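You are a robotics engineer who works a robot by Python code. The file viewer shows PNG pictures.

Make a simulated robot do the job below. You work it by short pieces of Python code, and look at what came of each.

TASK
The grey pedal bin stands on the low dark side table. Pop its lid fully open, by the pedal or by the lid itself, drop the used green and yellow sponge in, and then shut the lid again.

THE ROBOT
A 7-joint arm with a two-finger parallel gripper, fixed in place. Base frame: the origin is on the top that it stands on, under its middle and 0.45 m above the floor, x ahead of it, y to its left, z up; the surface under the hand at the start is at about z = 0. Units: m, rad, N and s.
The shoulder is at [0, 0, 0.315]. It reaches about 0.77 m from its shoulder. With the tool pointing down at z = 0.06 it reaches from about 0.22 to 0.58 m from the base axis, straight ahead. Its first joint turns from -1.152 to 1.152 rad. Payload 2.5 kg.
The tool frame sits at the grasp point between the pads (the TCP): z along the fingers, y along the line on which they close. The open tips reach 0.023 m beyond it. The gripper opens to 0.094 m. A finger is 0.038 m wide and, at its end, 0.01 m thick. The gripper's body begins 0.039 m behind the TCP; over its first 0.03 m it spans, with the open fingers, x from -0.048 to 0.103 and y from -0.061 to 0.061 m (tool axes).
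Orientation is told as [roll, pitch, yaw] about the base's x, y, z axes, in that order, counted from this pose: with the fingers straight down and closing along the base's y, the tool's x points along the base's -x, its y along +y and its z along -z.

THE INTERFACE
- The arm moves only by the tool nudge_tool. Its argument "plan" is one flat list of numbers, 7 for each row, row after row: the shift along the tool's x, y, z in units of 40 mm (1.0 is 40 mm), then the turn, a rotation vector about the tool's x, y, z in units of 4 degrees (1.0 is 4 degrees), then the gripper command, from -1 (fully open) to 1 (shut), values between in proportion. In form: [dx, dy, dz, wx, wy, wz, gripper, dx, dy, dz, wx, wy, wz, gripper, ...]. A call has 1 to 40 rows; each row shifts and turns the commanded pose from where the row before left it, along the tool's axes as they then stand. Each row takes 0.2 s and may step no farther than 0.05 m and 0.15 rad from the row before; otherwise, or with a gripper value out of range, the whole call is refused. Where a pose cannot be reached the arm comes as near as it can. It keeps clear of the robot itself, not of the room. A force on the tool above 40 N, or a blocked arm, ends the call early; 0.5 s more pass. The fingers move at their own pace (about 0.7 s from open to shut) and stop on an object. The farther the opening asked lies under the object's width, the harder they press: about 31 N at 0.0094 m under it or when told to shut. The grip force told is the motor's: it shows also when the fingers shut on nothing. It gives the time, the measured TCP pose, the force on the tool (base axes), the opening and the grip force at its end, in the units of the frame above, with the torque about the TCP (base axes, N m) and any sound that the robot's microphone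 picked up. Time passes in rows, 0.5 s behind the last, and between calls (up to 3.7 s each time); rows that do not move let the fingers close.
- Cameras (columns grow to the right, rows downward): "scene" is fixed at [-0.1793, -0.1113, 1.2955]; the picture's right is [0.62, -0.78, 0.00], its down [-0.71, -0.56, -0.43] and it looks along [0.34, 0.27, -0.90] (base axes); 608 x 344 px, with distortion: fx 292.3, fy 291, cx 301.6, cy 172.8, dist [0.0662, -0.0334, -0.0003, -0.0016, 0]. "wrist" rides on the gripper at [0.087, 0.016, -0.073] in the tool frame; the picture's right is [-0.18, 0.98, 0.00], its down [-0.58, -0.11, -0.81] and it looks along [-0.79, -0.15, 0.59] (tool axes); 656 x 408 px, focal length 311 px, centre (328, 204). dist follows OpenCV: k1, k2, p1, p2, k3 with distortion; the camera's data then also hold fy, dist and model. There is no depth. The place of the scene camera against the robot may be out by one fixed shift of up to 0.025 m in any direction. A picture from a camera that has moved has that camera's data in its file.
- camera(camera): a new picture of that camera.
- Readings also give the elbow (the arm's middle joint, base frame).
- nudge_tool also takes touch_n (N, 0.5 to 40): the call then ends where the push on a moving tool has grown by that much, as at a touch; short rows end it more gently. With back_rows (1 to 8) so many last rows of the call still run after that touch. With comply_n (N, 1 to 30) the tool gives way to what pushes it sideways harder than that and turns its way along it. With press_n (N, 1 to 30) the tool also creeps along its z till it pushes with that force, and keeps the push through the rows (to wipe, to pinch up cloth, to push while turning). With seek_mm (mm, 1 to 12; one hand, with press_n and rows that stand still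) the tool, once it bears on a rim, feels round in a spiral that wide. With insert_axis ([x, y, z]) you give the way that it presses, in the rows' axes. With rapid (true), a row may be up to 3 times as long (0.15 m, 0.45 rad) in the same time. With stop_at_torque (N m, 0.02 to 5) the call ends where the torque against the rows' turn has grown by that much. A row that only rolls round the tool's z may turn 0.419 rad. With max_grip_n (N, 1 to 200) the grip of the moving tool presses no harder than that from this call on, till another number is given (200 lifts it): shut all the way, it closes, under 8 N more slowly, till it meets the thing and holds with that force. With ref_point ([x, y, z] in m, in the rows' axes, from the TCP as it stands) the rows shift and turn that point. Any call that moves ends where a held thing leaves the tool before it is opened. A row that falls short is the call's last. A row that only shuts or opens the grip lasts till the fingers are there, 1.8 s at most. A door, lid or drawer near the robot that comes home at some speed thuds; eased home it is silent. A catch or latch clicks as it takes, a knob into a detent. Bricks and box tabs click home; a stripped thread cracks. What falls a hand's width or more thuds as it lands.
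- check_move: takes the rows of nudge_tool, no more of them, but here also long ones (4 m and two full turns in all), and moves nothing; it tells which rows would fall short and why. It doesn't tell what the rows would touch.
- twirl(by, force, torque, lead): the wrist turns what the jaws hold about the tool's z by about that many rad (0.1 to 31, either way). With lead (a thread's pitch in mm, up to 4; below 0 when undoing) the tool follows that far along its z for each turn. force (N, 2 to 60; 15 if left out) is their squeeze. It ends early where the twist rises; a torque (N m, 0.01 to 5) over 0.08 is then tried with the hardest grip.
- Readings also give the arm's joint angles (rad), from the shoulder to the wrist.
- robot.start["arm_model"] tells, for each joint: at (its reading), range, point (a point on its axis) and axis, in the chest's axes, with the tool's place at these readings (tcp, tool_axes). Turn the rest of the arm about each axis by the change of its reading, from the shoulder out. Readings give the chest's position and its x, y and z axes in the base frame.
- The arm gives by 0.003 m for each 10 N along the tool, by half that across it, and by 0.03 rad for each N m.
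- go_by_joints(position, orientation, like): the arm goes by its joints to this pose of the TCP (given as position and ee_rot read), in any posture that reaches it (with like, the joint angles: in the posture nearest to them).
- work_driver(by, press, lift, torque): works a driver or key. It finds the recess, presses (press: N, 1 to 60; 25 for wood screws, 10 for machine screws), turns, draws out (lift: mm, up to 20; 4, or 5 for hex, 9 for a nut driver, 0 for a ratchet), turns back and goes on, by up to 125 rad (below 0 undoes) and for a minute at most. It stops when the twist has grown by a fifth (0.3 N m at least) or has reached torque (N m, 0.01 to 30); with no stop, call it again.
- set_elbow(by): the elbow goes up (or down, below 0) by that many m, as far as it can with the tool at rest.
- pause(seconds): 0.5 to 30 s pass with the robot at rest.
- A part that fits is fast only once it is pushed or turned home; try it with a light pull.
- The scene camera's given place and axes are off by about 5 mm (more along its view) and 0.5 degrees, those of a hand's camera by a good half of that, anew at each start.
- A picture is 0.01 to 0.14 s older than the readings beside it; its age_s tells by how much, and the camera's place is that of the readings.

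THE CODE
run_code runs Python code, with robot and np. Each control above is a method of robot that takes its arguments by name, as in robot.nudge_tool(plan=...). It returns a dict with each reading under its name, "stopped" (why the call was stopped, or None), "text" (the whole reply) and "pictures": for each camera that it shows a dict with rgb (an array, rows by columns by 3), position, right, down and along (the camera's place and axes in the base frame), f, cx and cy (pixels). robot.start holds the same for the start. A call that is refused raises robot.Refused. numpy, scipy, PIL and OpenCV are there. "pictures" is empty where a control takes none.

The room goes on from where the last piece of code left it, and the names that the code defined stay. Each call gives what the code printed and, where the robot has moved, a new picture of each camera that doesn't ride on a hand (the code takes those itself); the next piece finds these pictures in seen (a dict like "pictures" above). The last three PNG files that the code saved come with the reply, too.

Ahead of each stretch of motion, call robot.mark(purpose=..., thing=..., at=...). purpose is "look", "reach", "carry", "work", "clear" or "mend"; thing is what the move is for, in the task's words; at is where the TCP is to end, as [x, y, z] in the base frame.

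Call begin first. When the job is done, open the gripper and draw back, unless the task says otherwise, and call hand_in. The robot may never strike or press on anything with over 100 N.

Request:
begin()

```text
The code runs in /workdir/runs/start0.
time_s: 0.0
position: [0.3237, 0.0048, 0.5082]
ee_rot: [-0.001, -0.001, -0.001]
ft_force: [0.2, -0.4, -0.1]
ft_torque: [-0.01, 0.02, 0.02]
opening: 0.094
grip_force: 0.1
joint angles: [-0.009, 0.009, 0.005, 1.438, 0.0, 1.695, 0.014]
elbow: [0.0305, -0.0004, 0.6136]
chest position: [-0.0006, -0.0001, 0.3145]
chest axes: [[1.0, 0.0, 0.0], [0.0, 1.0, 0.0], [0.0, 0.0, 1.0]]
at 0 s; pictures: scene
```

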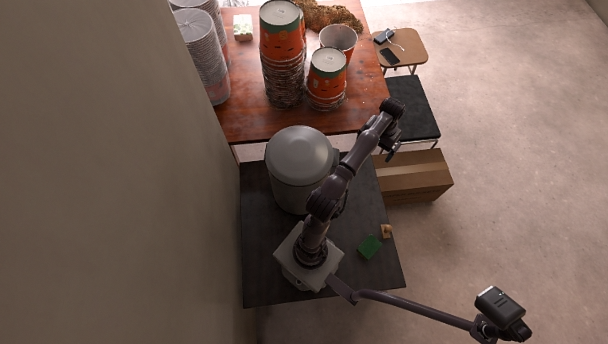

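```python
import numpy as np, cv2
from PIL import Image
print(robot.start.keys())
print(robot.start['arm_model'])
s=robot.camera(camera='scene'); w=robot.camera(camera='wrist')
print(s['text']); print(w['text'])
S=s['pictures']['scene']; W=w['pictures']['wrist']
print({k:v for k,v in S.items() if k!='rgb'})
print({k:v for k,v in W.items() if k!='rgb'})
def save(img,name,box=None,scale=2):
    im=Image.fromarray(np.asarray(img).astype(np.uint8))
    if box: im=im.crop(box)
    im=im.resize((int(im.width*scale),int(im.height*scale)),Image.BICUBIC); im.save(name)
save(S['rgb'],'s0.png',(220,90,440,320),5)
save(W['rgb'],'w0.png',None,2)
```

```text
dict_keys(['stopped', 'text', 'time_s', 'position', 'ee_rot', 'ft_force', 'ft_torque', 'opening', 'grip_force', 'joint angles', 'elbow', 'chest position', 'chest axes', 'pictures', 'arm_model'])
{'at': [-0.00855, 0.00855, 0.00593, 1.43833, -0.00017, 1.69471, 0.01449], 'range': [[-1.11701, 1.11701], [-1.46608, 2.05949], [-2.56563, 2.56563], [0.03491, 2.56563], [-2.86234, 2.86234], [-2.00713, 2.00713], [-3.00197, 3.00197]], 'point': [[0.0, 0.0, -0.115], [0.0, 0.0, 0.0], [0.0008, 0.0, 0.09], [0.0299, 0.0004, 0.2998], [0.1218, 0.0017, 0.3388], [0.3242, 0.0047, 0.364], [0.3242, 0.0047, 0.3]], 'axis': [[0.0, 0.0, -1.0], [-0.0086, 1.0, 0.0], [0.0085, 0.0001, 1.0], [-0.0145, 0.9999, 0.0001], [0.9922, 0.0144, 0.1236], [-0.0145, 0.9999, 0.0], [0.0, 0.0, -1.0]], 'slides': [False, False, False, False, False, False, False], 'tcp': [0.3242, 0.0047, 0.193], 'tool_axes': [[-1.0, 0.0, 0.0], [0.0, 1.0, 0.0], [0.0, 0.0, -1.0]]}
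taken
taken
{'position': array([-0.1793, -0.1113,  1.2955]), 'right': array([ 0.6222, -0.7829,  0.    ]), 'down': array([-0.7054, -0.5606, -0.4338]), 'along': array([ 0.3396,  0.2699, -0.901 ]), 'f': 292.3, 'cx': 301.6, 'cy': 172.8, 'fy': 291.0, 'dist': array([ 0.0662, -0.0334, -0.0003, -0.0016,  0.    ]), 'model': 'radial', 'age_s': 0.077}
{'position': array([0.237 , 0.0224, 0.5817]), 'right': array([1.849e-01, 9.828e-01, 4.000e-04]), 'down': array([ 0.5826, -0.1099,  0.8053]), 'along': array([ 0.7914, -0.1486, -0.5929]), 'f': 310.6, 'cx': 328.0, 'cy': 204.0, 'age_s': 0.022}
at 0 s; pictures: s0.png, w0.png
```

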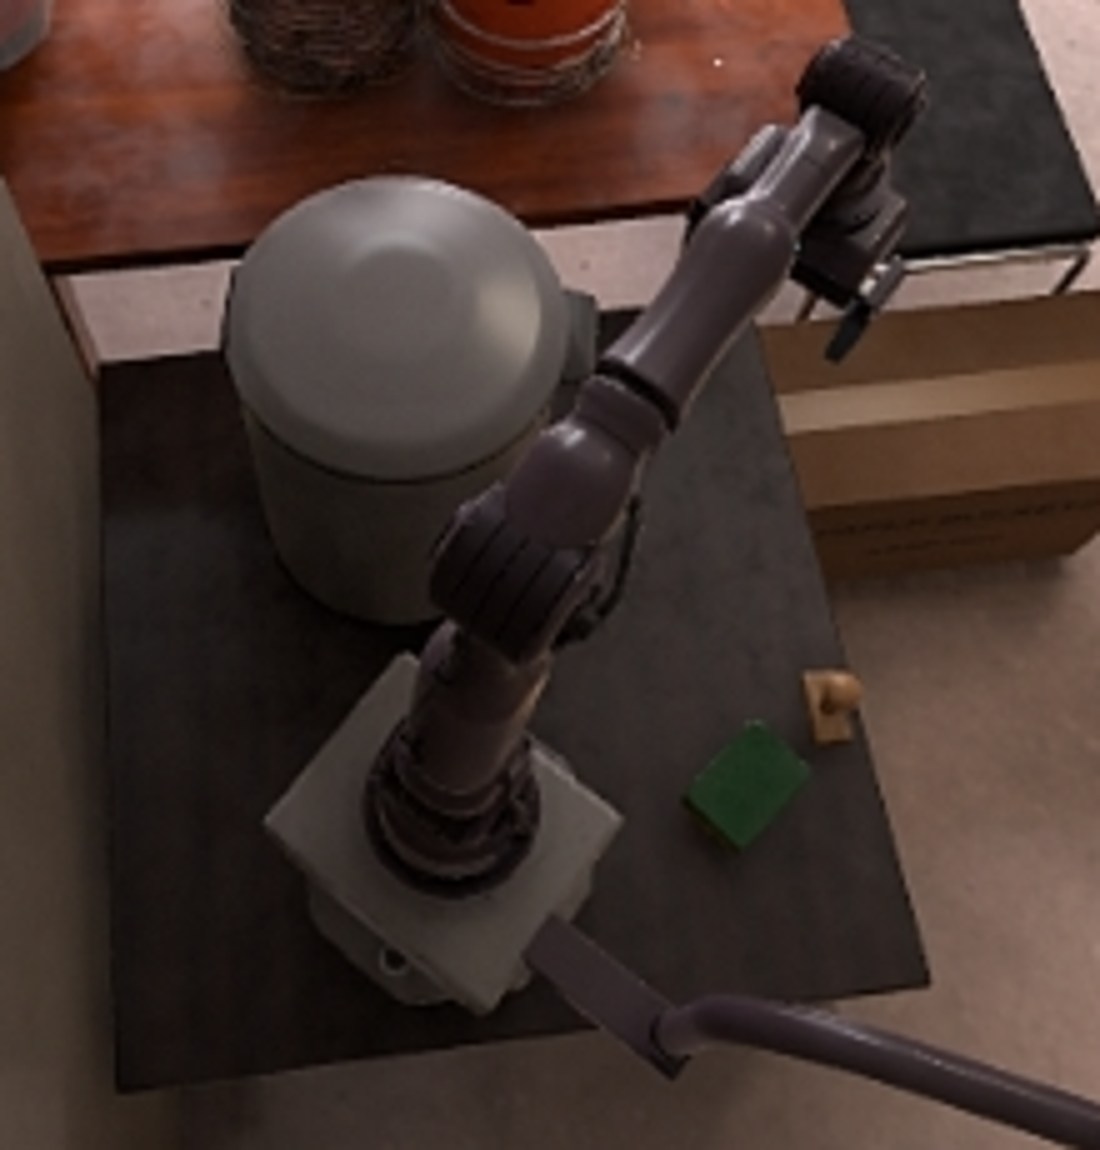

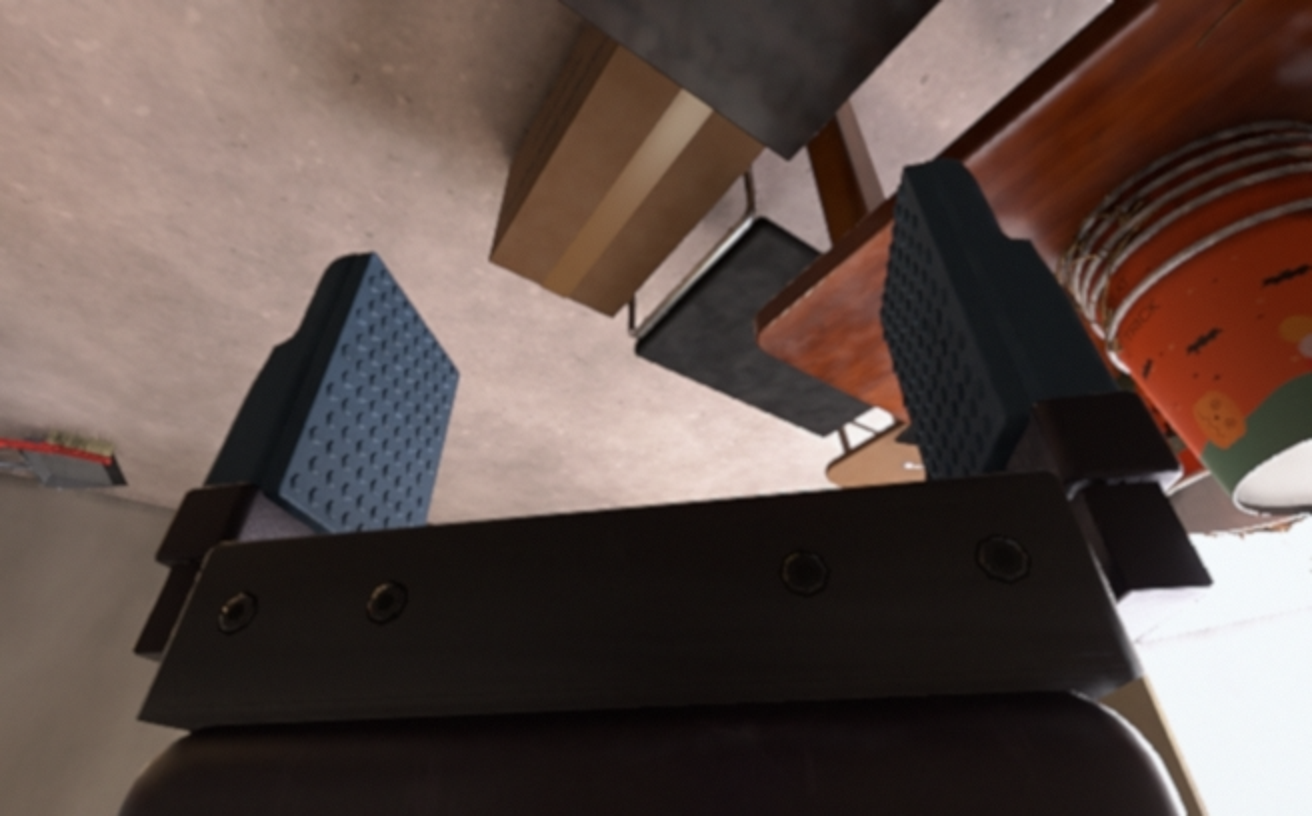

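```python
def ray(P,u,v):
    if 'dist' in P and P.get('dist') is not None:
        K=np.array([[P['f'],0,P['cx']],[0,P.get('fy',P['f']),P['cy']],[0,0,1]])
        x,y=cv2.undistortPoints(np.array([[[u,v]]],float),K,np.array(P['dist'],float))[0,0]
    else:
        x=(u-P['cx'])/P['f']; y=(v-P['cy'])/P['f']
    d=np.array(P['along'])+x*np.array(P['right'])+y*np.array(P['down'])
    return np.array(P['position']),d/np.linalg.norm(d)
def atz(P,u,v,z):
    o,d=ray(P,u,v); return o+d*(z-o[2])/d[2]
def proj(P,X):
    X=np.atleast_2d(X)-np.array(P['position'])
    c=np.stack([X@np.array(P['right']),X@np.array(P['down']),X@np.array(P['along'])],1)
    K=np.array([[P['f'],0,P['cx']],[0,P.get('fy',P['f']),P['cy']],[0,0,1]])
    D=np.array(P['dist'],float) if 'dist' in P else np.zeros(5)
    return cv2.projectPoints(c,np.zeros(3),np.zeros(3),K,D)[0][:,0]
def c5(x,y): return (220+(x+.5)/5-.5,90+(y+.5)/5-.5)
np.set_printoptions(precision=4,suppress=True)
for n,p,z in [('tbl1',(102,365),0),('tbl2',(118,1090),0),('tbl3',(930,985),0),('tbl4',(752,305),0),
 ('sp1',(757,720),.03),('sp2',(810,768),.03),('sp3',(742,848),.03),('sp4',(686,797),.03),('stamp',(830,710),.01),
 ('binbot',(400,622),0),('binbot',(290,575),0),('binbot',(340,608),0),('ped',(635,505),.02),('ped',(625,590),.02),('ped',(580,638),.02)]:
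    print(n,atz(S,*c5(*p),z))
for z in [.2,.25,.3,.35]:
    print(z,[atz(S,*c5(*p),z)[:2] for p in [(232,330),(400,176),(568,330),(400,478),(595,300),(595,370)]])
imgs=[robot.camera(camera='scene')['pictures']['scene']['rgb'].astype(float) for i in range(8)]
A=np.mean(imgs,0)
G=255*(A/255)**0.6
save(G,'s0.png',(255,115,365,230),10)
save(G,'s1.png',(340,210,410,280),12)
save(G,'s2.png',None,2)
```

```text
tbl1 [0.1624 0.5524 0.    ]
tbl2 [-0.3028  0.0865  0.    ]
tbl3 [ 0.1676 -0.3797  0.    ]
tbl4 [0.6243 0.0825 0.    ]
sp1 [ 0.2548 -0.1517  0.03  ]
sp2 [ 0.2479 -0.2091  0.03  ]
sp3 [ 0.1554 -0.1999  0.03  ]
sp4 [ 0.1612 -0.1403  0.03  ]
stamp [ 0.3095 -0.1976  0.01  ]
binbot [0.1379 0.1525 0.    ]
binbot [0.1098 0.2615 0.    ]
binbot [0.114  0.2043 0.    ]
ped [0.36   0.0472 0.02  ]
ped [0.2849 0.0065 0.02  ]
ped [0.2222 0.0121 0.02  ]
0.2 [array([0.2031, 0.387 ]), array([0.4169, 0.374 ]), array([0.382, 0.162]), array([0.1844, 0.1882]), array([0.4206, 0.1612]), array([0.3647, 0.1215])]
0.25 [array([0.1857, 0.3642]), array([0.3897, 0.3519]), array([0.3564, 0.1496]), array([0.1678, 0.1745]), array([0.3932, 0.1488]), array([0.3399, 0.1109])]
0.3 [array([0.1682, 0.3415]), array([0.3625, 0.3297]), array([0.3307, 0.1371]), array([0.1512, 0.1608]), array([0.3658, 0.1363]), array([0.315 , 0.1003])]
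0.35 [array([0.1508, 0.3187]), array([0.3353, 0.3076]), array([0.3051, 0.1246]), array([0.1346, 0.1472]), array([0.3384, 0.1239]), array([0.2902, 0.0896])]
at 0 s; pictures: s0.png, s1.png, s2.png
```

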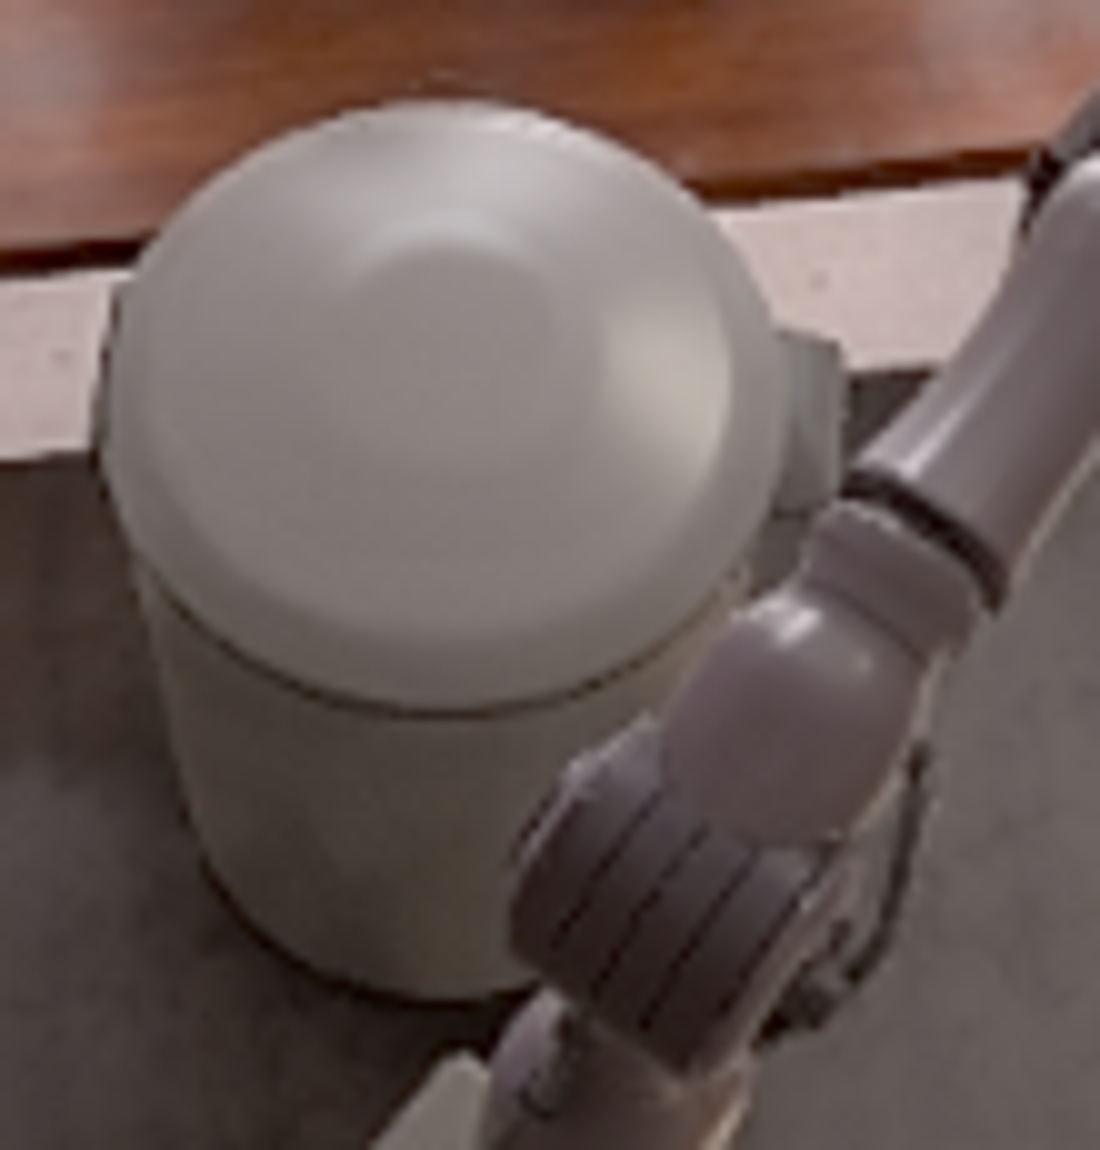

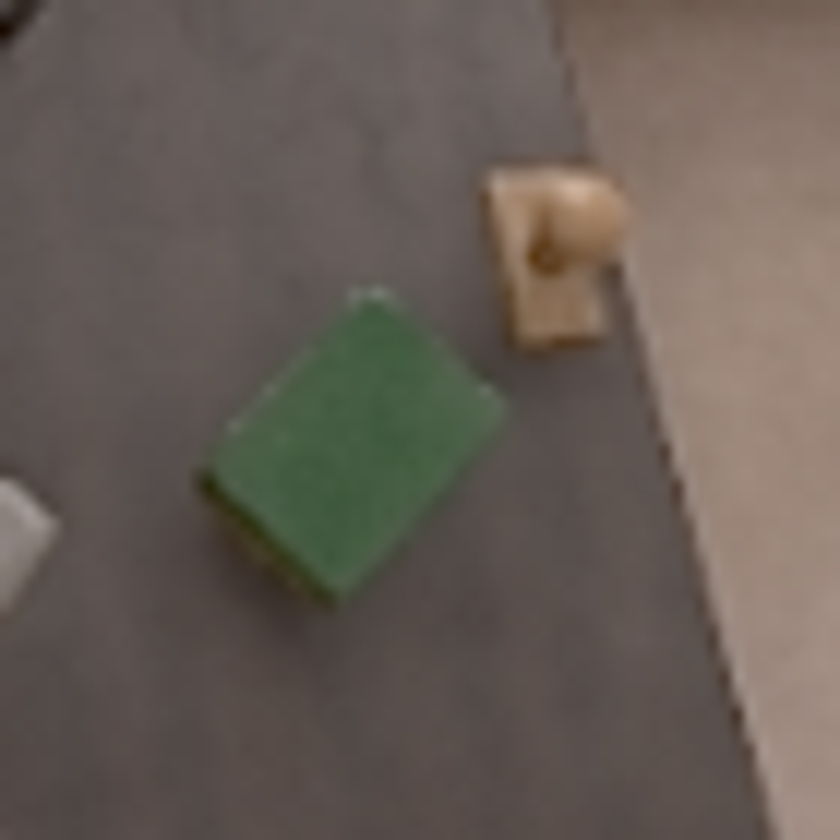

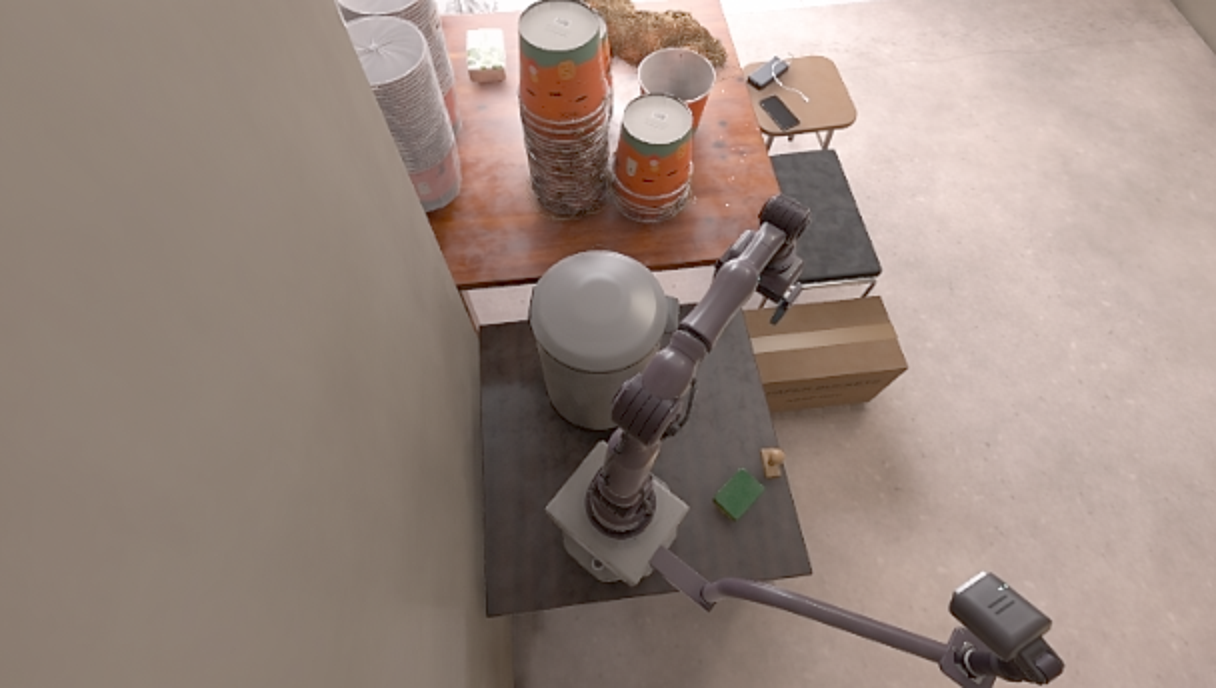

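```python
from scipy.optimize import least_squares
def c10(x,y): return (255+(x+.5)/10-.5,115+(y+.5)/10-.5)
def circ(P):
    P=np.array(P)[:,:2]
    f=lambda q: np.linalg.norm(P-q[:2],axis=1)-q[2]
    r=least_squares(f,[*P.mean(0),.1]); return r.x,np.std(r.fun)
bot=[(205,840),(260,925),(350,978),(450,1000),(520,988)]
seam=[(160,590),(250,665),(350,705),(450,715),(550,700),(650,655),(720,600)]
outl=[(108,400),(150,250),(250,155),(350,112),(450,100),(550,118),(650,170),(720,235),(775,330),(785,420)]
print(circ([atz(S,*c10(*p),0) for p in bot]))
for z in [.2,.22,.24,.26,.28,.3,.32]:
    print(z,circ([atz(S,*c10(*p),z) for p in seam]),circ([atz(S,*c10(*p),z) for p in seam]+[atz(S,*c10(*p),z+.01) for p in outl]))
    print('   tab',[atz(S,*c10(*p),z+.005)[:2] for p in [(785,330),(840,342),(835,515),(778,515)]],'hinge',[atz(S,*c10(*p),z)[:2] for p in [(118,285),(97,450)]])
```

```text
(array([0.2331, 0.2294, 0.1241]), np.float64(0.0006832647663213994))
0.2 (array([0.2979, 0.2822, 0.1511]), np.float64(0.00033777542527234746)) (array([0.2939, 0.2797, 0.1465]), np.float64(0.0018135369932101484))
   tab [array([0.4114, 0.1846]), array([0.4212, 0.1626]), array([0.3513, 0.1155]), array([0.3365, 0.1342])] hinge [array([0.2512, 0.4274]), array([0.1841, 0.38  ])]
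0.22 (array([0.2892, 0.275 , 0.1483]), np.float64(0.0003316088269104498)) (array([0.2852, 0.2726, 0.1438]), np.float64(0.0017730688126553218))
   tab [array([0.4005, 0.1792]), array([0.4102, 0.1576]), array([0.3416, 0.1114]), array([0.327 , 0.1297])] hinge [array([0.2434, 0.4175]), array([0.1774, 0.371 ])]
0.24 (array([0.2804, 0.2679, 0.1456]), np.float64(0.00032544222854856566)) (array([0.2765, 0.2654, 0.141 ]), np.float64(0.0017326795494093227))
   tab [array([0.3897, 0.1738]), array([0.3992, 0.1525]), array([0.3318, 0.1072]), array([0.3176, 0.1252])] hinge [array([0.2355, 0.4077]), array([0.1708, 0.3621])]
0.26 (array([0.2717, 0.2607, 0.1428]), np.float64(0.0003192756301866764)) (array([0.2678, 0.2582, 0.1383]), np.float64(0.0016923749615230393))
   tab [array([0.3789, 0.1684]), array([0.3881, 0.1475]), array([0.3221, 0.103 ]), array([0.3081, 0.1207])] hinge [array([0.2277, 0.3979]), array([0.1642, 0.3531])]
0.28 (array([0.263 , 0.2535, 0.14  ]), np.float64(0.0003131090318247875)) (array([0.2591, 0.251 , 0.1356]), np.float64(0.0016521613652847617))
   tab [array([0.368 , 0.1629]), array([0.3771, 0.1425]), array([0.3124, 0.0989]), array([0.2986, 0.1162])] hinge [array([0.2198, 0.388 ]), array([0.1575, 0.3441])]
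0.3 (array([0.2543, 0.2463, 0.1373]), np.float64(0.0003069424334629083)) (array([0.2504, 0.2438, 0.1329]), np.float64(0.0016120457024725783))
   tab [array([0.3572, 0.1575]), array([0.3661, 0.1375]), array([0.3026, 0.0947]), array([0.2892, 0.1117])] hinge [array([0.2119, 0.3782]), array([0.1509, 0.3352])]
0.32 (array([0.2456, 0.2391, 0.1345]), np.float64(0.0003007758351010222)) (array([0.2418, 0.2366, 0.1302]), np.float64(0.001572035617231375))
   tab [array([0.3464, 0.1521]), array([0.3551, 0.1324]), array([0.2929, 0.0906]), array([0.2797, 0.1072])] hinge [array([0.2041, 0.3684]), array([0.1443, 0.3262])]
at 0 s; pictures: none, as the robot has not moved
```

```python
from scipy.spatial.transform import Rotation as Rot, Slerp
R0=np.diag([-1.,1,-1]); UP=np.array([0,0,1.])
def Rof(r): return Rot.from_euler('xyz',r['ee_rot']).as_matrix()@R0
def eul(R): return Rot.from_matrix(R@R0.T).as_euler('xyz')
AM=robot.start['arm_model']; CH=np.array([0,0,.315])
def fk(q):
    R=np.eye(3); t=np.zeros(3); pts=[]
    for i in range(7):
        p=np.array(AM['point'][i]); a=np.array(AM['axis'][i]); a=a/np.linalg.norm(a)
        pts.append(R@p+t+CH)
        Ri=Rot.from_rotvec(a*(q[i]-AM['at'][i])).as_matrix()
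        t=t+R@(p-Ri@p); R=R@Ri
    return R@np.array(AM['tcp'])+t+CH, R@np.array(AM['tool_axes']).T, np.array(pts)
print('corner by wrist',atz(W,394,79,0), 'edge pts',atz(W,281,0,0),atz(W,469,0,0))
print('scene edges',[atz(S,*c5(*p),0) for p in [(102,365),(215,352),(600,313),(640,310),(757,328),(830,590),(930,985)]])
im=cv2.resize(G[90:320,220:440].astype(np.uint8),None,fx=5,fy=5,interpolation=cv2.INTER_CUBIC)
r=robot.start; p=np.array(r['position']); R=Rof(r)
pts=list(fk(r['joint angles'])[2])+[p+R@np.array([sx*.019,sy*.052,.023]) for sx in(-1,1) for sy in (-1,1)]+[np.zeros(3),np.array([0,0,.1])]
for uv in proj(S,np.array(pts)):
    cv2.circle(im,(int((uv[0]-220+.5)*5),int((uv[1]-90+.5)*5)),4,(0,255,255),-1)
Image.fromarray(im).save('s0.png')
for z in [.08,.1,.12,.14,.16]:
    print(z,[atz(S,*c5(*p),z)[:2] for p in [(265,822),(408,655),(623,820),(487,1008)]])
```

```text
corner by wrist [0.6153 0.0887 0.    ] edge pts [ 0.4344 -0.0943  0.    ] [0.4925 0.2142 0.    ]
scene edges [array([0.1624, 0.5524, 0.    ]), array([ 0.2433,  0.4744, -0.    ]), array([0.5208, 0.1981, 0.    ]), array([0.5489, 0.1683, 0.    ]), array([0.6047, 0.0639, 0.    ]), array([ 0.4104, -0.1396,  0.    ]), array([ 0.1676, -0.3797,  0.    ])]
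0.08 [array([-0.0811,  0.1166]), array([0.0996, 0.1125]), array([ 0.1006, -0.1095]), array([-0.08 , -0.108])]
0.1 [array([-0.0827,  0.1128]), array([0.0951, 0.1088]), array([ 0.096 , -0.1096]), array([-0.0816, -0.1081])]
0.12 [array([-0.0843,  0.1091]), array([0.0905, 0.1051]), array([ 0.0914, -0.1096]), array([-0.0832, -0.1081])]
0.14 [array([-0.0859,  0.1053]), array([0.0859, 0.1015]), array([ 0.0868, -0.1096]), array([-0.0849, -0.1082])]
0.16 [array([-0.0875,  0.1016]), array([0.0813, 0.0978]), array([ 0.0822, -0.1097]), array([-0.0865, -0.1082])]
at 0 s; pictures: s0.png
```

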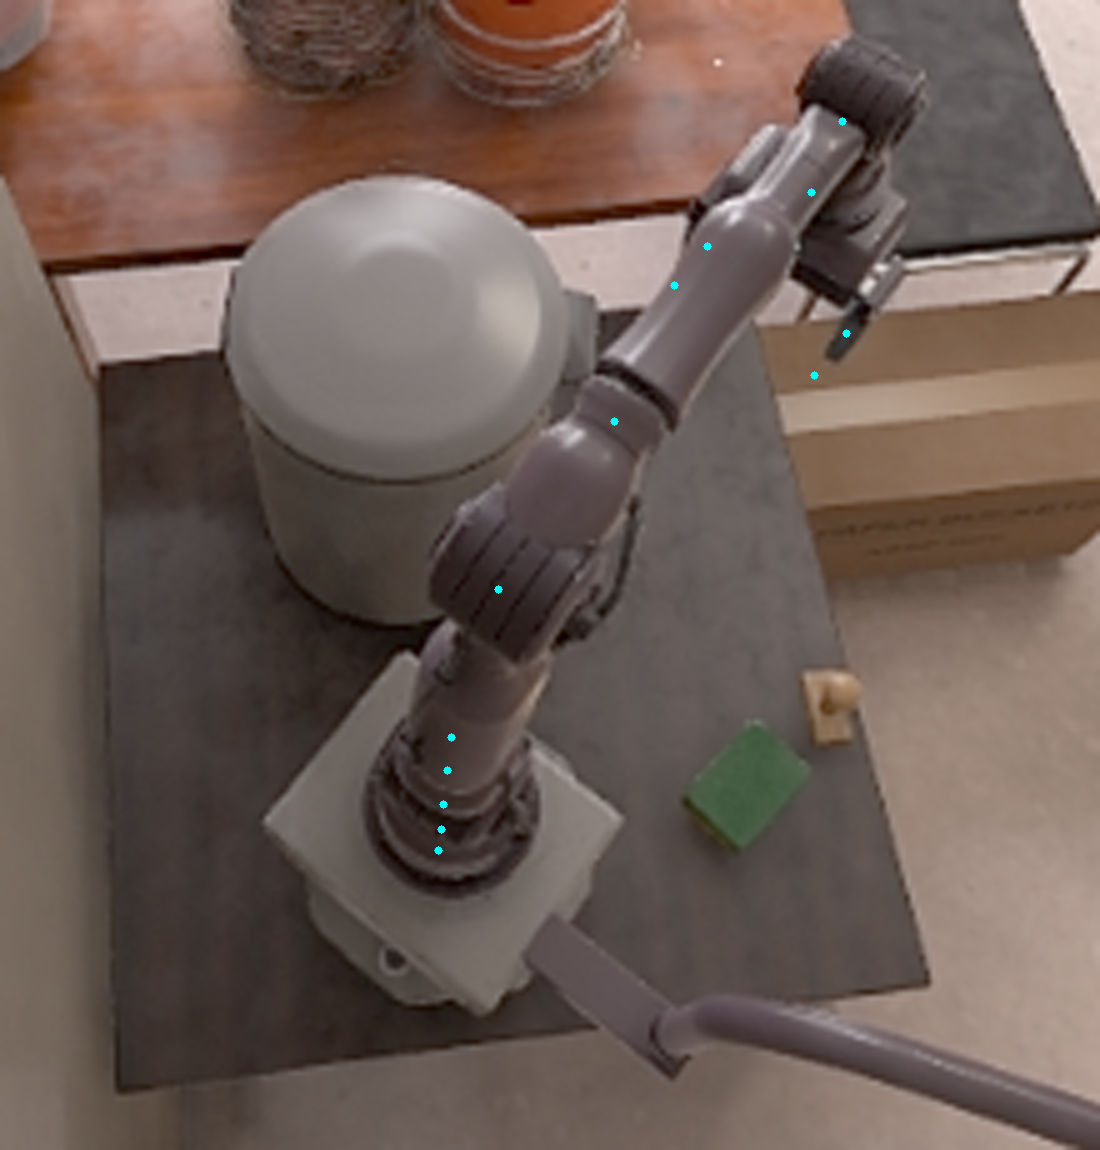

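```python
def mkR(yaw,lean=0,toward=122):
    a=np.radians(toward); ax=np.array([np.sin(a),-np.cos(a),0])
    return Rot.from_rotvec(ax*np.radians(lean)).as_matrix()@Rot.from_euler('z',yaw,degrees=True).as_matrix()@R0
def rows_from(p,R,poses):
    out=[]
    for (p2,R2,g) in poses:
        d=R.T@(p2-p)/.04; w=Rot.from_matrix(R.T@R2).as_rotvec()/np.radians(4)
        out+= [*d,*w,g]; p,R=p2,R2
    return [float(x) for x in out]
def prof(n,ein=True,eout=True):
    v=np.ones(n)
    if n>=4:
        if ein: v[0]=.45; v[1]=.85
        if eout: v[-1]=.4; v[-2]=.8
    return np.cumsum(v)/v.sum()
def seg(p,R,p2,R2,n,g,ein=True,eout=True):
    sl=Slerp([0,1],Rot.from_matrix([R,R2]))
    return [(p+(np.array(p2)-p)*s,sl(min(s,1)).as_matrix(),g) for s in prof(n,ein,eout)]
last=robot.start
def cur(): return np.array(last['position']),Rof(last)
def go(poses,**k):
    global last
    last=robot.nudge_tool(plan=rows_from(*cur(),poses),**k); print(last['text']); return last
def chk(poses): print(robot.check_move(plan=rows_from(*cur(),poses))['text'])
def pic(cam,n=4):
    Ps=[robot.camera(camera=cam)['pictures'][cam] for i in range(n)]
    P=dict(Ps[-1]); P['rgb']=np.mean([q['rgb'].astype(float) for q in Ps],0); P['g']=255*(P['rgb']/255)**.6; return P
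C=np.array([.222,.229,0]); F=np.array([.53,-.848,0]); H=np.array([.848,.53,0])
p,R=cur()
camT={k:R.T@np.array(W[k]) for k in('right','down','along')}; camT['position']=R.T@(W['position']-p)
def wcam(p,R):
    P={k:R@camT[k] for k in camT}; P['position']=P['position']+p; P.update(f=W['f'],cx=W['cx'],cy=W['cy']); return P
pts=np.array([C+.147*F+.345*UP,C+.38*UP,C-.13*F+.345*UP,C+.16*F+.03*UP])
for pp,RR in [((.32,0,.40),mkR(32,12)),((.32,0,.36),mkR(32,15)),((.30,0.03,.15),mkR(32,28)),((.30,0.04,.13),mkR(32,28))]:
    print(pp,RR[:,2],proj(wcam(np.array(pp),RR),pts).round().tolist())
P1=(np.array([.32,0,.37]),mkR(32,15)); P2=(np.array([.30,.035,.14]),mkR(32,28))
chk(seg(p,R,*P1,6,1)+seg(*P1,*P2,8,1)+seg(*P2,(.315,.08,.035),P2[1],4,1))
```

```text
(0.32, 0, 0.4) [-0.1102  0.1763 -0.9781] [[486.0, 110.0], [814.0, 66.0], [975.0, -32.0], [338.0, -40.0]]
(0.32, 0, 0.36) [-0.1372  0.2195 -0.9659] [[520.0, 150.0], [888.0, 97.0], [1031.0, -19.0], [331.0, -27.0]]
(0.3, 0.03, 0.15) [-0.2488  0.3981 -0.8829] [[1512.0, 1104.0], [2578.0, 723.0], [1832.0, 139.0], [320.0, 84.0]]
(0.3, 0.04, 0.13) [-0.2488  0.3981 -0.8829] [[2446.0, 2002.0], [4259.0, 1295.0], [2247.0, 190.0], [320.0, 95.0]]
every row is in reach
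at 0 s; pictures: scene
```

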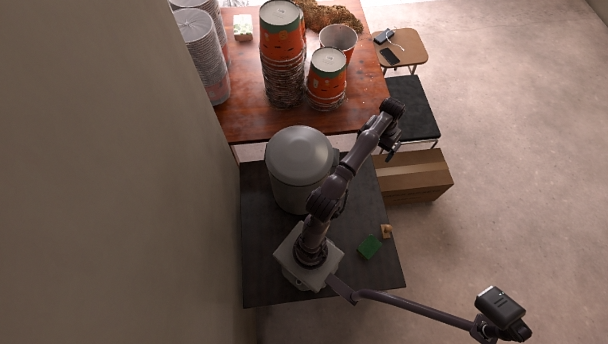

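```python
robot.mark(purpose='reach',thing='pedal of the grey pedal bin',at=[.31,.09,.06])
go(seg(*cur(),(.315,0.003,.38),mkR(32,16),6,1))
W1=pic('wrist'); S1=pic('scene')
save(W1['g'],'w1.png',None,2); save(S1['g'],'s1.png',(220,90,440,320),5)
```

```text
time_s: 1.7
position: [0.3136, 0.0035, 0.3794]
ee_rot: [0.283, -0.003, 0.561]
ft_force: [0.7, -0.9, -1.1]
ft_torque: [-0.03, 0.02, 0.02]
opening: 0.0
grip_force: 23.7
joint angles: [0.061, 0.07, -0.051, 1.819, 0.227, 1.433, -0.724]
elbow: [0.0505, -0.0045, 0.6129]
joints allow a turn about the tool's z of: [3.665, -2.269]
chest position: [-0.0006, -0.0001, 0.3145]
chest axes: [[1.0, 0.0, 0.0], [0.0, 1.0, 0.0], [0.0, 0.0, 1.0]]
at 2 s; pictures: scene, w1.png, s1.png
```

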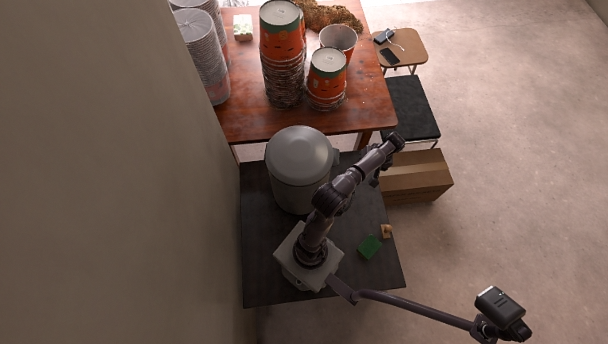

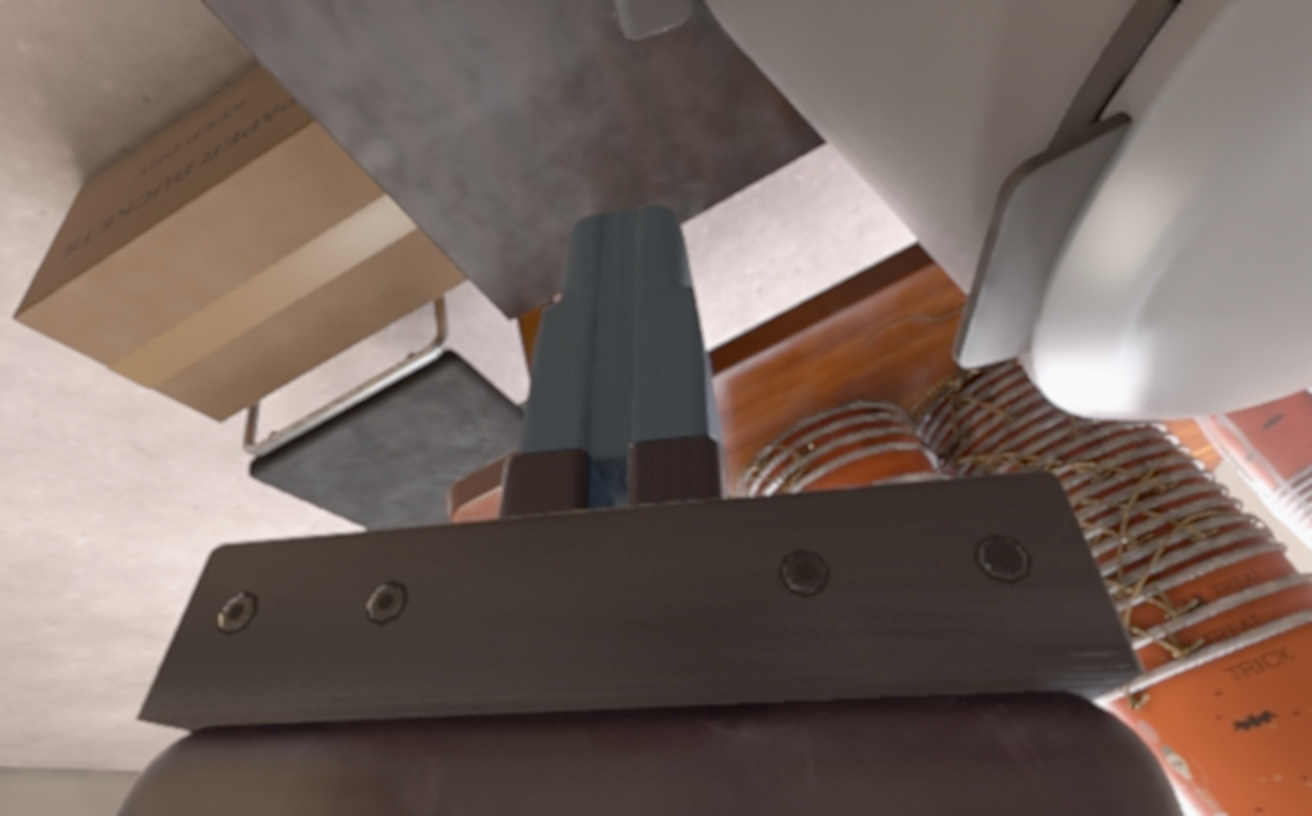

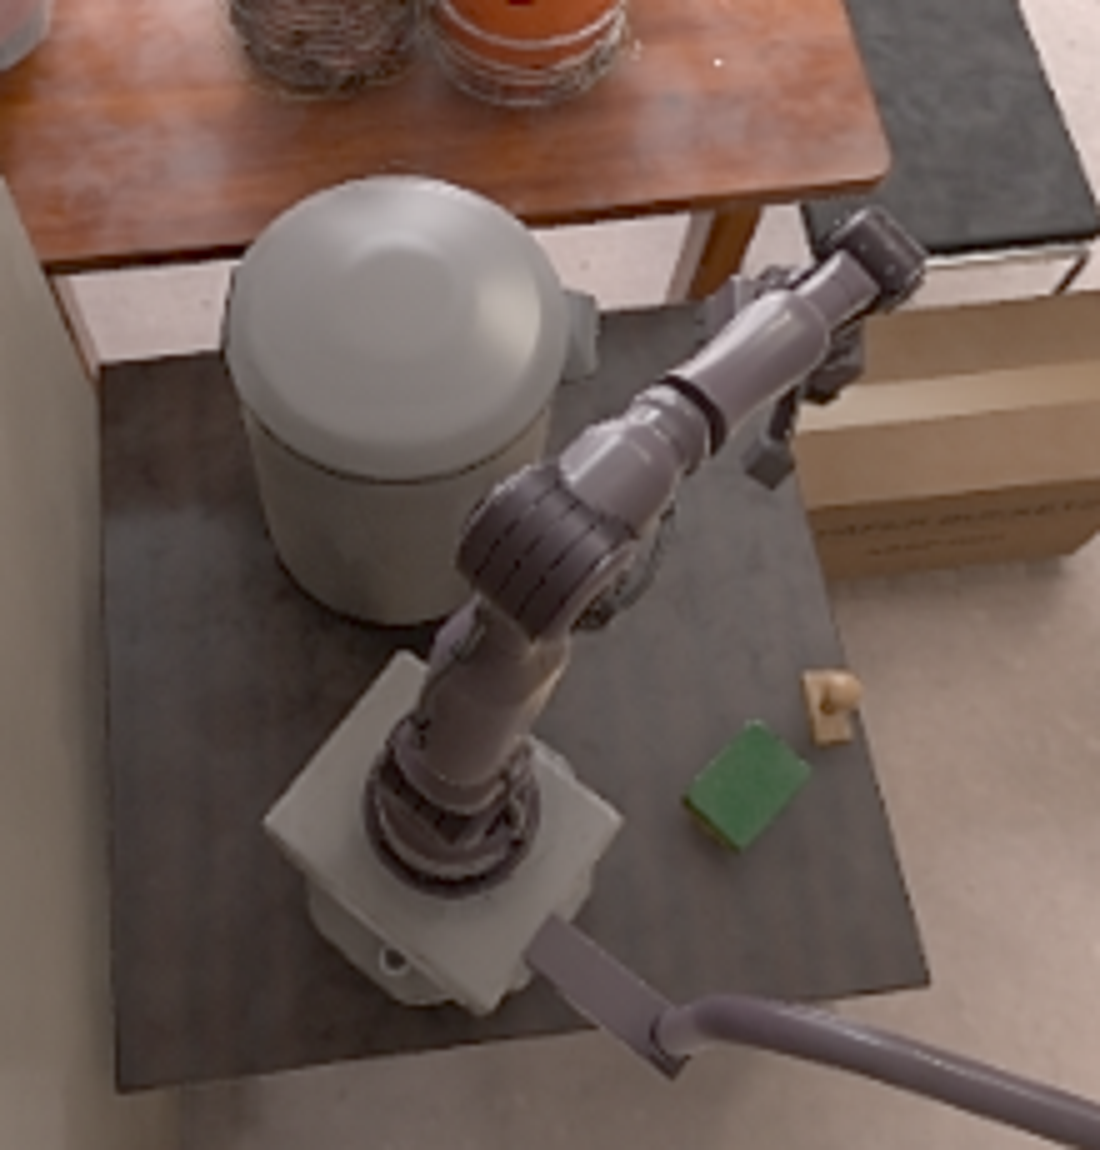

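```python
def w2(x,y): return ((x+.5)/2-.5,(y+.5)/2-.5)
def tri(*rs):
    A=np.zeros((3,3)); b=np.zeros(3)
    for o,d in rs:
        M=np.eye(3)-np.outer(d,d); A+=M; b+=M@o
    X=np.linalg.solve(A,b); return X,[round(float(np.linalg.norm(np.cross(X-o,d))),4) for o,d in rs]
def loc(X): X=np.array(X)-C; return np.array([X@F,X@H,X[2]])
Sc=dict(S); Sc['position']=S['position']+np.array([-.011,0,0])
print('table corner',atz(W1,*w2(511,319),0),tri(ray(W1,*w2(511,319)),ray(W,*w2(788,159))))
for a,b in [((955,372),(842,342)),((1018,172),(835,518)),((1130,124),(772,515))]:
    X,e=tri(ray(W1,*w2(*a)),ray(Sc,*c10(*b))); print('tab',X,e,loc(X))
for z in [.02,.04,.06]:
    print(z,[loc(atz(W1,*w2(*p),z)) for p in [(615,0),(625,41),(690,22)]])
save(W1['g'],'w1.png',(280,0,400,60),8)
```

```text
table corner [0.6211 0.0864 0.    ] (array([0.6143, 0.0861, 0.0055]), [0.0024, 0.0024])
tab [0.3319 0.1251 0.3513] [0.0016, 0.0016] [0.1463 0.0381 0.3513]
tab [0.2703 0.0848 0.3517] [0.0021, 0.0021] [ 0.1478 -0.0355  0.3517]
tab [0.2549 0.1027 0.3539] [0.0012, 0.0012] [ 0.1245 -0.039   0.3539]
0.02 [array([0.1765, 0.0286, 0.02  ]), array([0.1756, 0.0534, 0.02  ]), array([0.1305, 0.0549, 0.02  ])]
0.04 [array([0.1797, 0.0214, 0.04  ]), array([0.1788, 0.045 , 0.04  ]), array([0.1358, 0.0464, 0.04  ])]
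0.06 [array([0.1828, 0.0142, 0.06  ]), array([0.1821, 0.0367, 0.06  ]), array([0.1411, 0.038 , 0.06  ])]
at 2 s; pictures: w1.png
```

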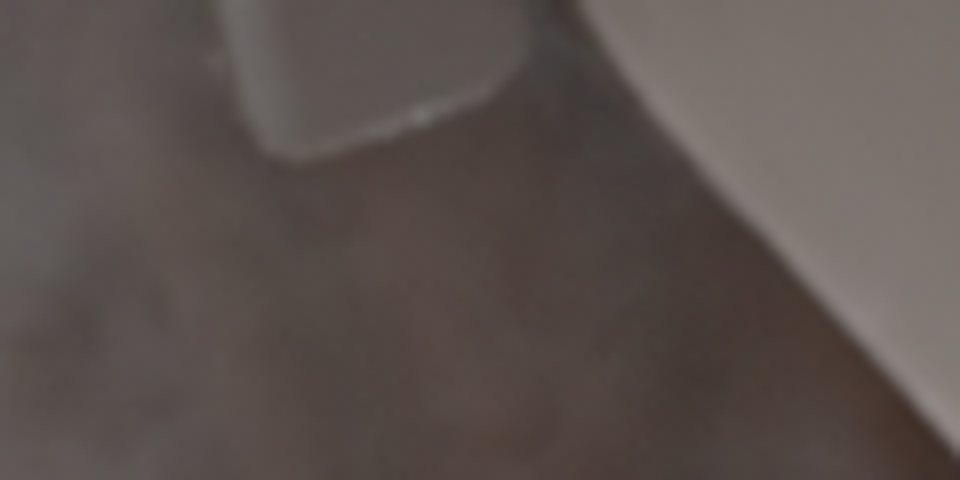

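```python
def wl(f,h,z): return C+f*F+h*H+z*UP
robot.mark(purpose='reach',thing='pedal of the grey pedal bin',at=wl(.17,0,.07).tolist())
go(seg(*cur(),wl(.19,-.018,.125),mkR(32,25),8,1))
W2=pic('wrist'); S2=pic('scene')
save(W2['g'],'w1.png',None,2); save(S2['g'],'s1.png',(220,90,440,320),5)
```

```text
time_s: 3.8
position: [0.308, 0.0561, 0.1243]
ee_rot: [0.432, 0.002, 0.56]
ft_force: [-0.7, 0.8, -0.4]
ft_torque: [-0.02, -0.02, 0.01]
opening: 0.0
grip_force: 23.7
joint angles: [0.073, 0.632, 0.073, 2.089, 0.489, 0.728, -0.984]
elbow: [0.1996, -0.0128, 0.54]
joints allow a turn about the tool's z of: [4.538, -3.316]
chest position: [-0.0006, -0.0001, 0.3145]
chest axes: [[1.0, 0.0, 0.0], [0.0, 1.0, 0.0], [0.0, 0.0, 1.0]]
at 4 s; pictures: scene, w1.png, s1.png
```

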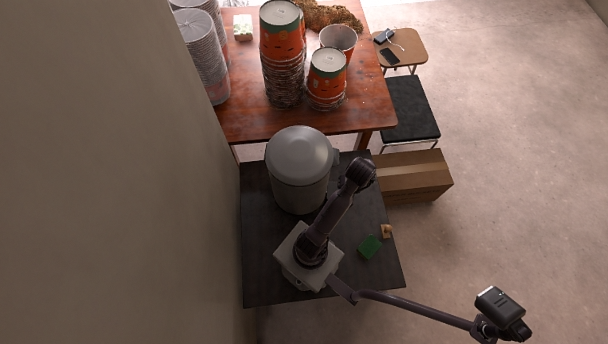

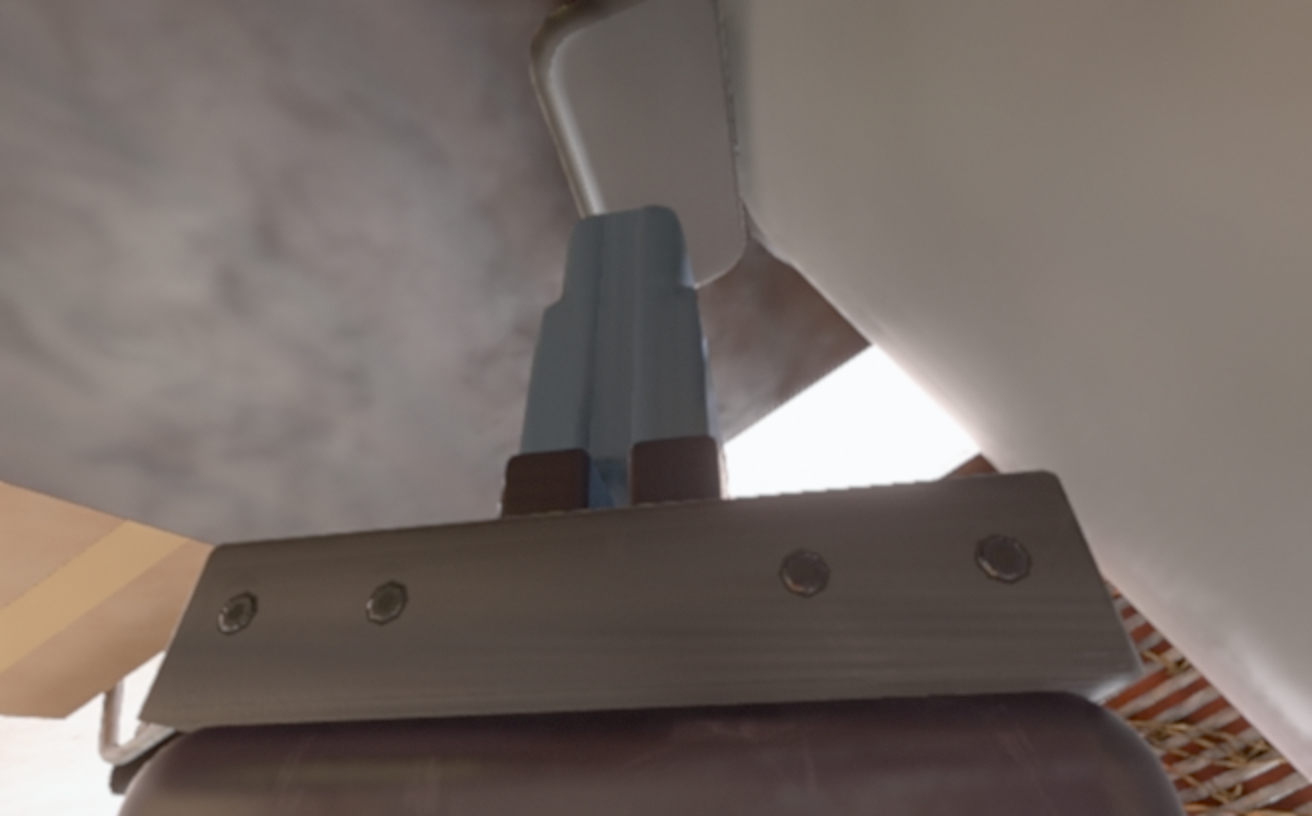

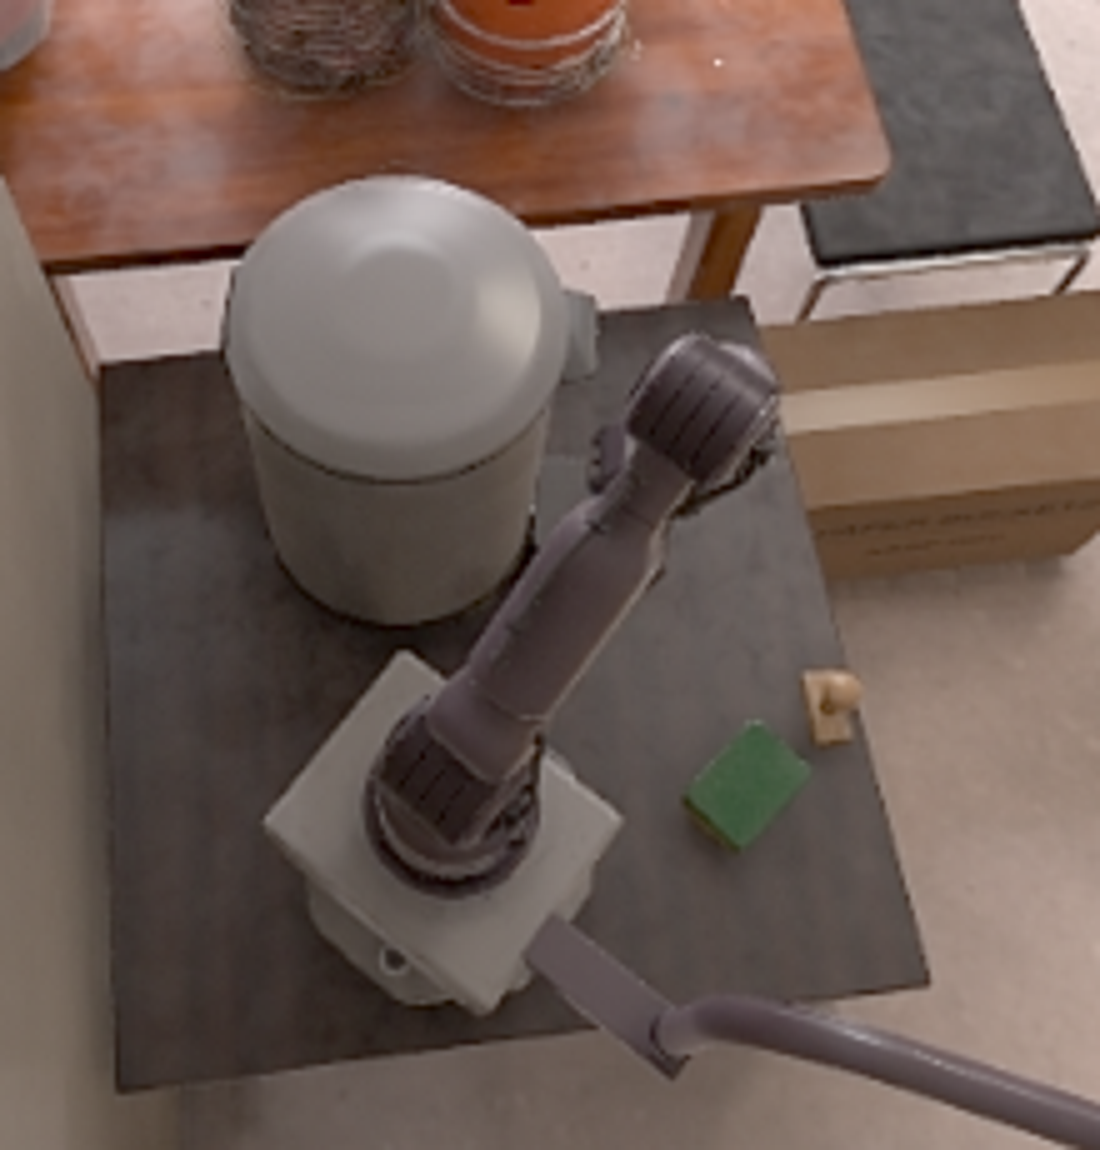

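```python
X,e=tri(ray(W1,280+520/8-.5,72/8-.5),ray(W2,*w2(742,257))); print(loc(X),e)
for z in [.03,.04,.05,.06]:
    print(z,[loc(atz(W2,*w2(*p),z))[:2] for p in [(742,257),(700,286),(718,5),(738,190),(550,75),(603,208),(580,30),(640,2),(530,60),(580,212)]])
print('wall base',[loc(atz(W2,*w2(*p),0)) for p in [(752,238),(778,262)]])
for p in [(800,275),(980,452),(1300,768)]:
    o,d=ray(W2,*w2(*p)); d2=d[:2]/np.linalg.norm(d[:2]); v=C[:2]-o[:2]; print('silh dist',d2[0]*v[1]-d2[1]*v[0])
for p in [(730,38),(920,245)]:
    o,d=ray(W1,*w2(*p)); d2=d[:2]/np.linalg.norm(d[:2]); v=C[:2]-o[:2]; print('silh dist1',d2[0]*v[1]-d2[1]*v[0])
print([loc(x) for x in fk(last['joint angles'])[2]])
```

```text
[0.1364 0.0404 0.0473] [0.0013, 0.0013]
0.03 [array([0.1268, 0.0564]), array([0.1455, 0.0608]), array([ 0.1266, -0.0307]), array([0.1259, 0.0273]), array([ 0.1761, -0.0306]), array([0.1729, 0.0122]), array([ 0.1653, -0.0378]), array([ 0.1482, -0.0385]), array([ 0.1798, -0.0357]), array([0.1802, 0.0101])]
0.04 [array([0.1317, 0.0469]), array([0.1492, 0.051 ]), array([ 0.1315, -0.035 ]), array([0.1308, 0.0196]), array([ 0.178 , -0.0349]), array([0.1749, 0.0053]), array([ 0.1678, -0.0417]), array([ 0.1517, -0.0424]), array([ 0.1815, -0.0397]), array([0.1819, 0.0034])]
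0.05 [array([0.1365, 0.0374]), array([0.1529, 0.0413]), array([ 0.1363, -0.0393]), array([0.1356, 0.0118]), array([ 0.1799, -0.0392]), array([ 0.177 , -0.0016]), array([ 0.1703, -0.0455]), array([ 0.1553, -0.0462]), array([ 0.1831, -0.0437]), array([ 0.1835, -0.0034])]
0.06 [array([0.1413, 0.0279]), array([0.1566, 0.0315]), array([ 0.1411, -0.0436]), array([0.1405, 0.004 ]), array([ 0.1818, -0.0435]), array([ 0.1791, -0.0084]), array([ 0.1729, -0.0494]), array([ 0.1588, -0.0501]), array([ 0.1848, -0.0477]), array([ 0.1851, -0.0101])]
wall base [array([0.1067, 0.0772, 0.    ]), array([0.0943, 0.0976, 0.    ])]
silh dist 0.12768174767262522
silh dist 0.12678000487684837
silh dist 0.126102589428041
silh dist1 0.12692284017273503
silh dist1 0.12584283219199474
[array([ 0.0765, -0.3096,  0.2   ]), array([ 0.0765, -0.3096,  0.315 ]), array([ 0.1079, -0.2667,  0.3876]), array([ 0.1926, -0.1476,  0.541 ]), array([ 0.2247, -0.0919,  0.4646]), array([ 0.2631, -0.0173,  0.2787]), array([ 0.2362, -0.0174,  0.2207])]
at 4 s; pictures: none, as the robot has not moved
```

```python
RP=mkR(32,34)
go(seg(*cur(),wl(.172,-.002,.078),RP,4,1))
robot.mark(purpose='work',thing='pedal of the grey pedal bin',at=wl(.171,-.002,.04).tolist())
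go(seg(*cur(),wl(.171,-.002,.04),RP,12,1,False,True),touch_n=25)
W3=pic('wrist',1); S3=pic('scene',2)
save(W3['g'],'w1.png',None,2); save(S3['g'],'s1.png',(200,70,420,300),5)
print(loc(last['position']))
```

```text
time_s: 5.0
position: [0.3118, 0.084, 0.0796]
ee_rot: [0.598, -0.004, 0.551]
ft_force: [-0.6, -0.1, 0.1]
ft_torque: [-0.02, -0.04, 0.02]
opening: 0.0
grip_force: 23.7
joint angles: [0.136, 0.845, 0.162, 1.983, 0.574, 0.744, -1.07]
elbow: [0.2407, -0.0293, 0.4904]
joints allow a turn about the tool's z of: [4.538, -3.316]
chest position: [-0.0006, -0.0001, 0.3145]
chest axes: [[1.0, 0.0, 0.0], [0.0, 1.0, 0.0], [0.0, 0.0, 1.0]]
time_s: 7.8
position: [0.3114, 0.0829, 0.0425]
ee_rot: [0.595, -0.004, 0.563]
ft_force: [1.9, 3.1, 7.4]
ft_torque: [0.12, 0.01, -0.03]
opening: 0.0
grip_force: 23.4
joint angles: [0.147, 0.962, 0.171, 1.934, 0.572, 0.684, -1.112]
elbow: [0.2604, -0.038, 0.4627]
joints allow a turn about the tool's z of: [4.538, -3.142]
chest position: [-0.0006, -0.0001, 0.3145]
chest axes: [[1.0, 0.0, 0.0001], [0.0, 1.0, 0.0], [-0.0001, 0.0, 1.0]]
heard: click
[ 0.1713 -0.0016  0.0425]
at 8 s; pictures: scene, w1.png, s1.png
```

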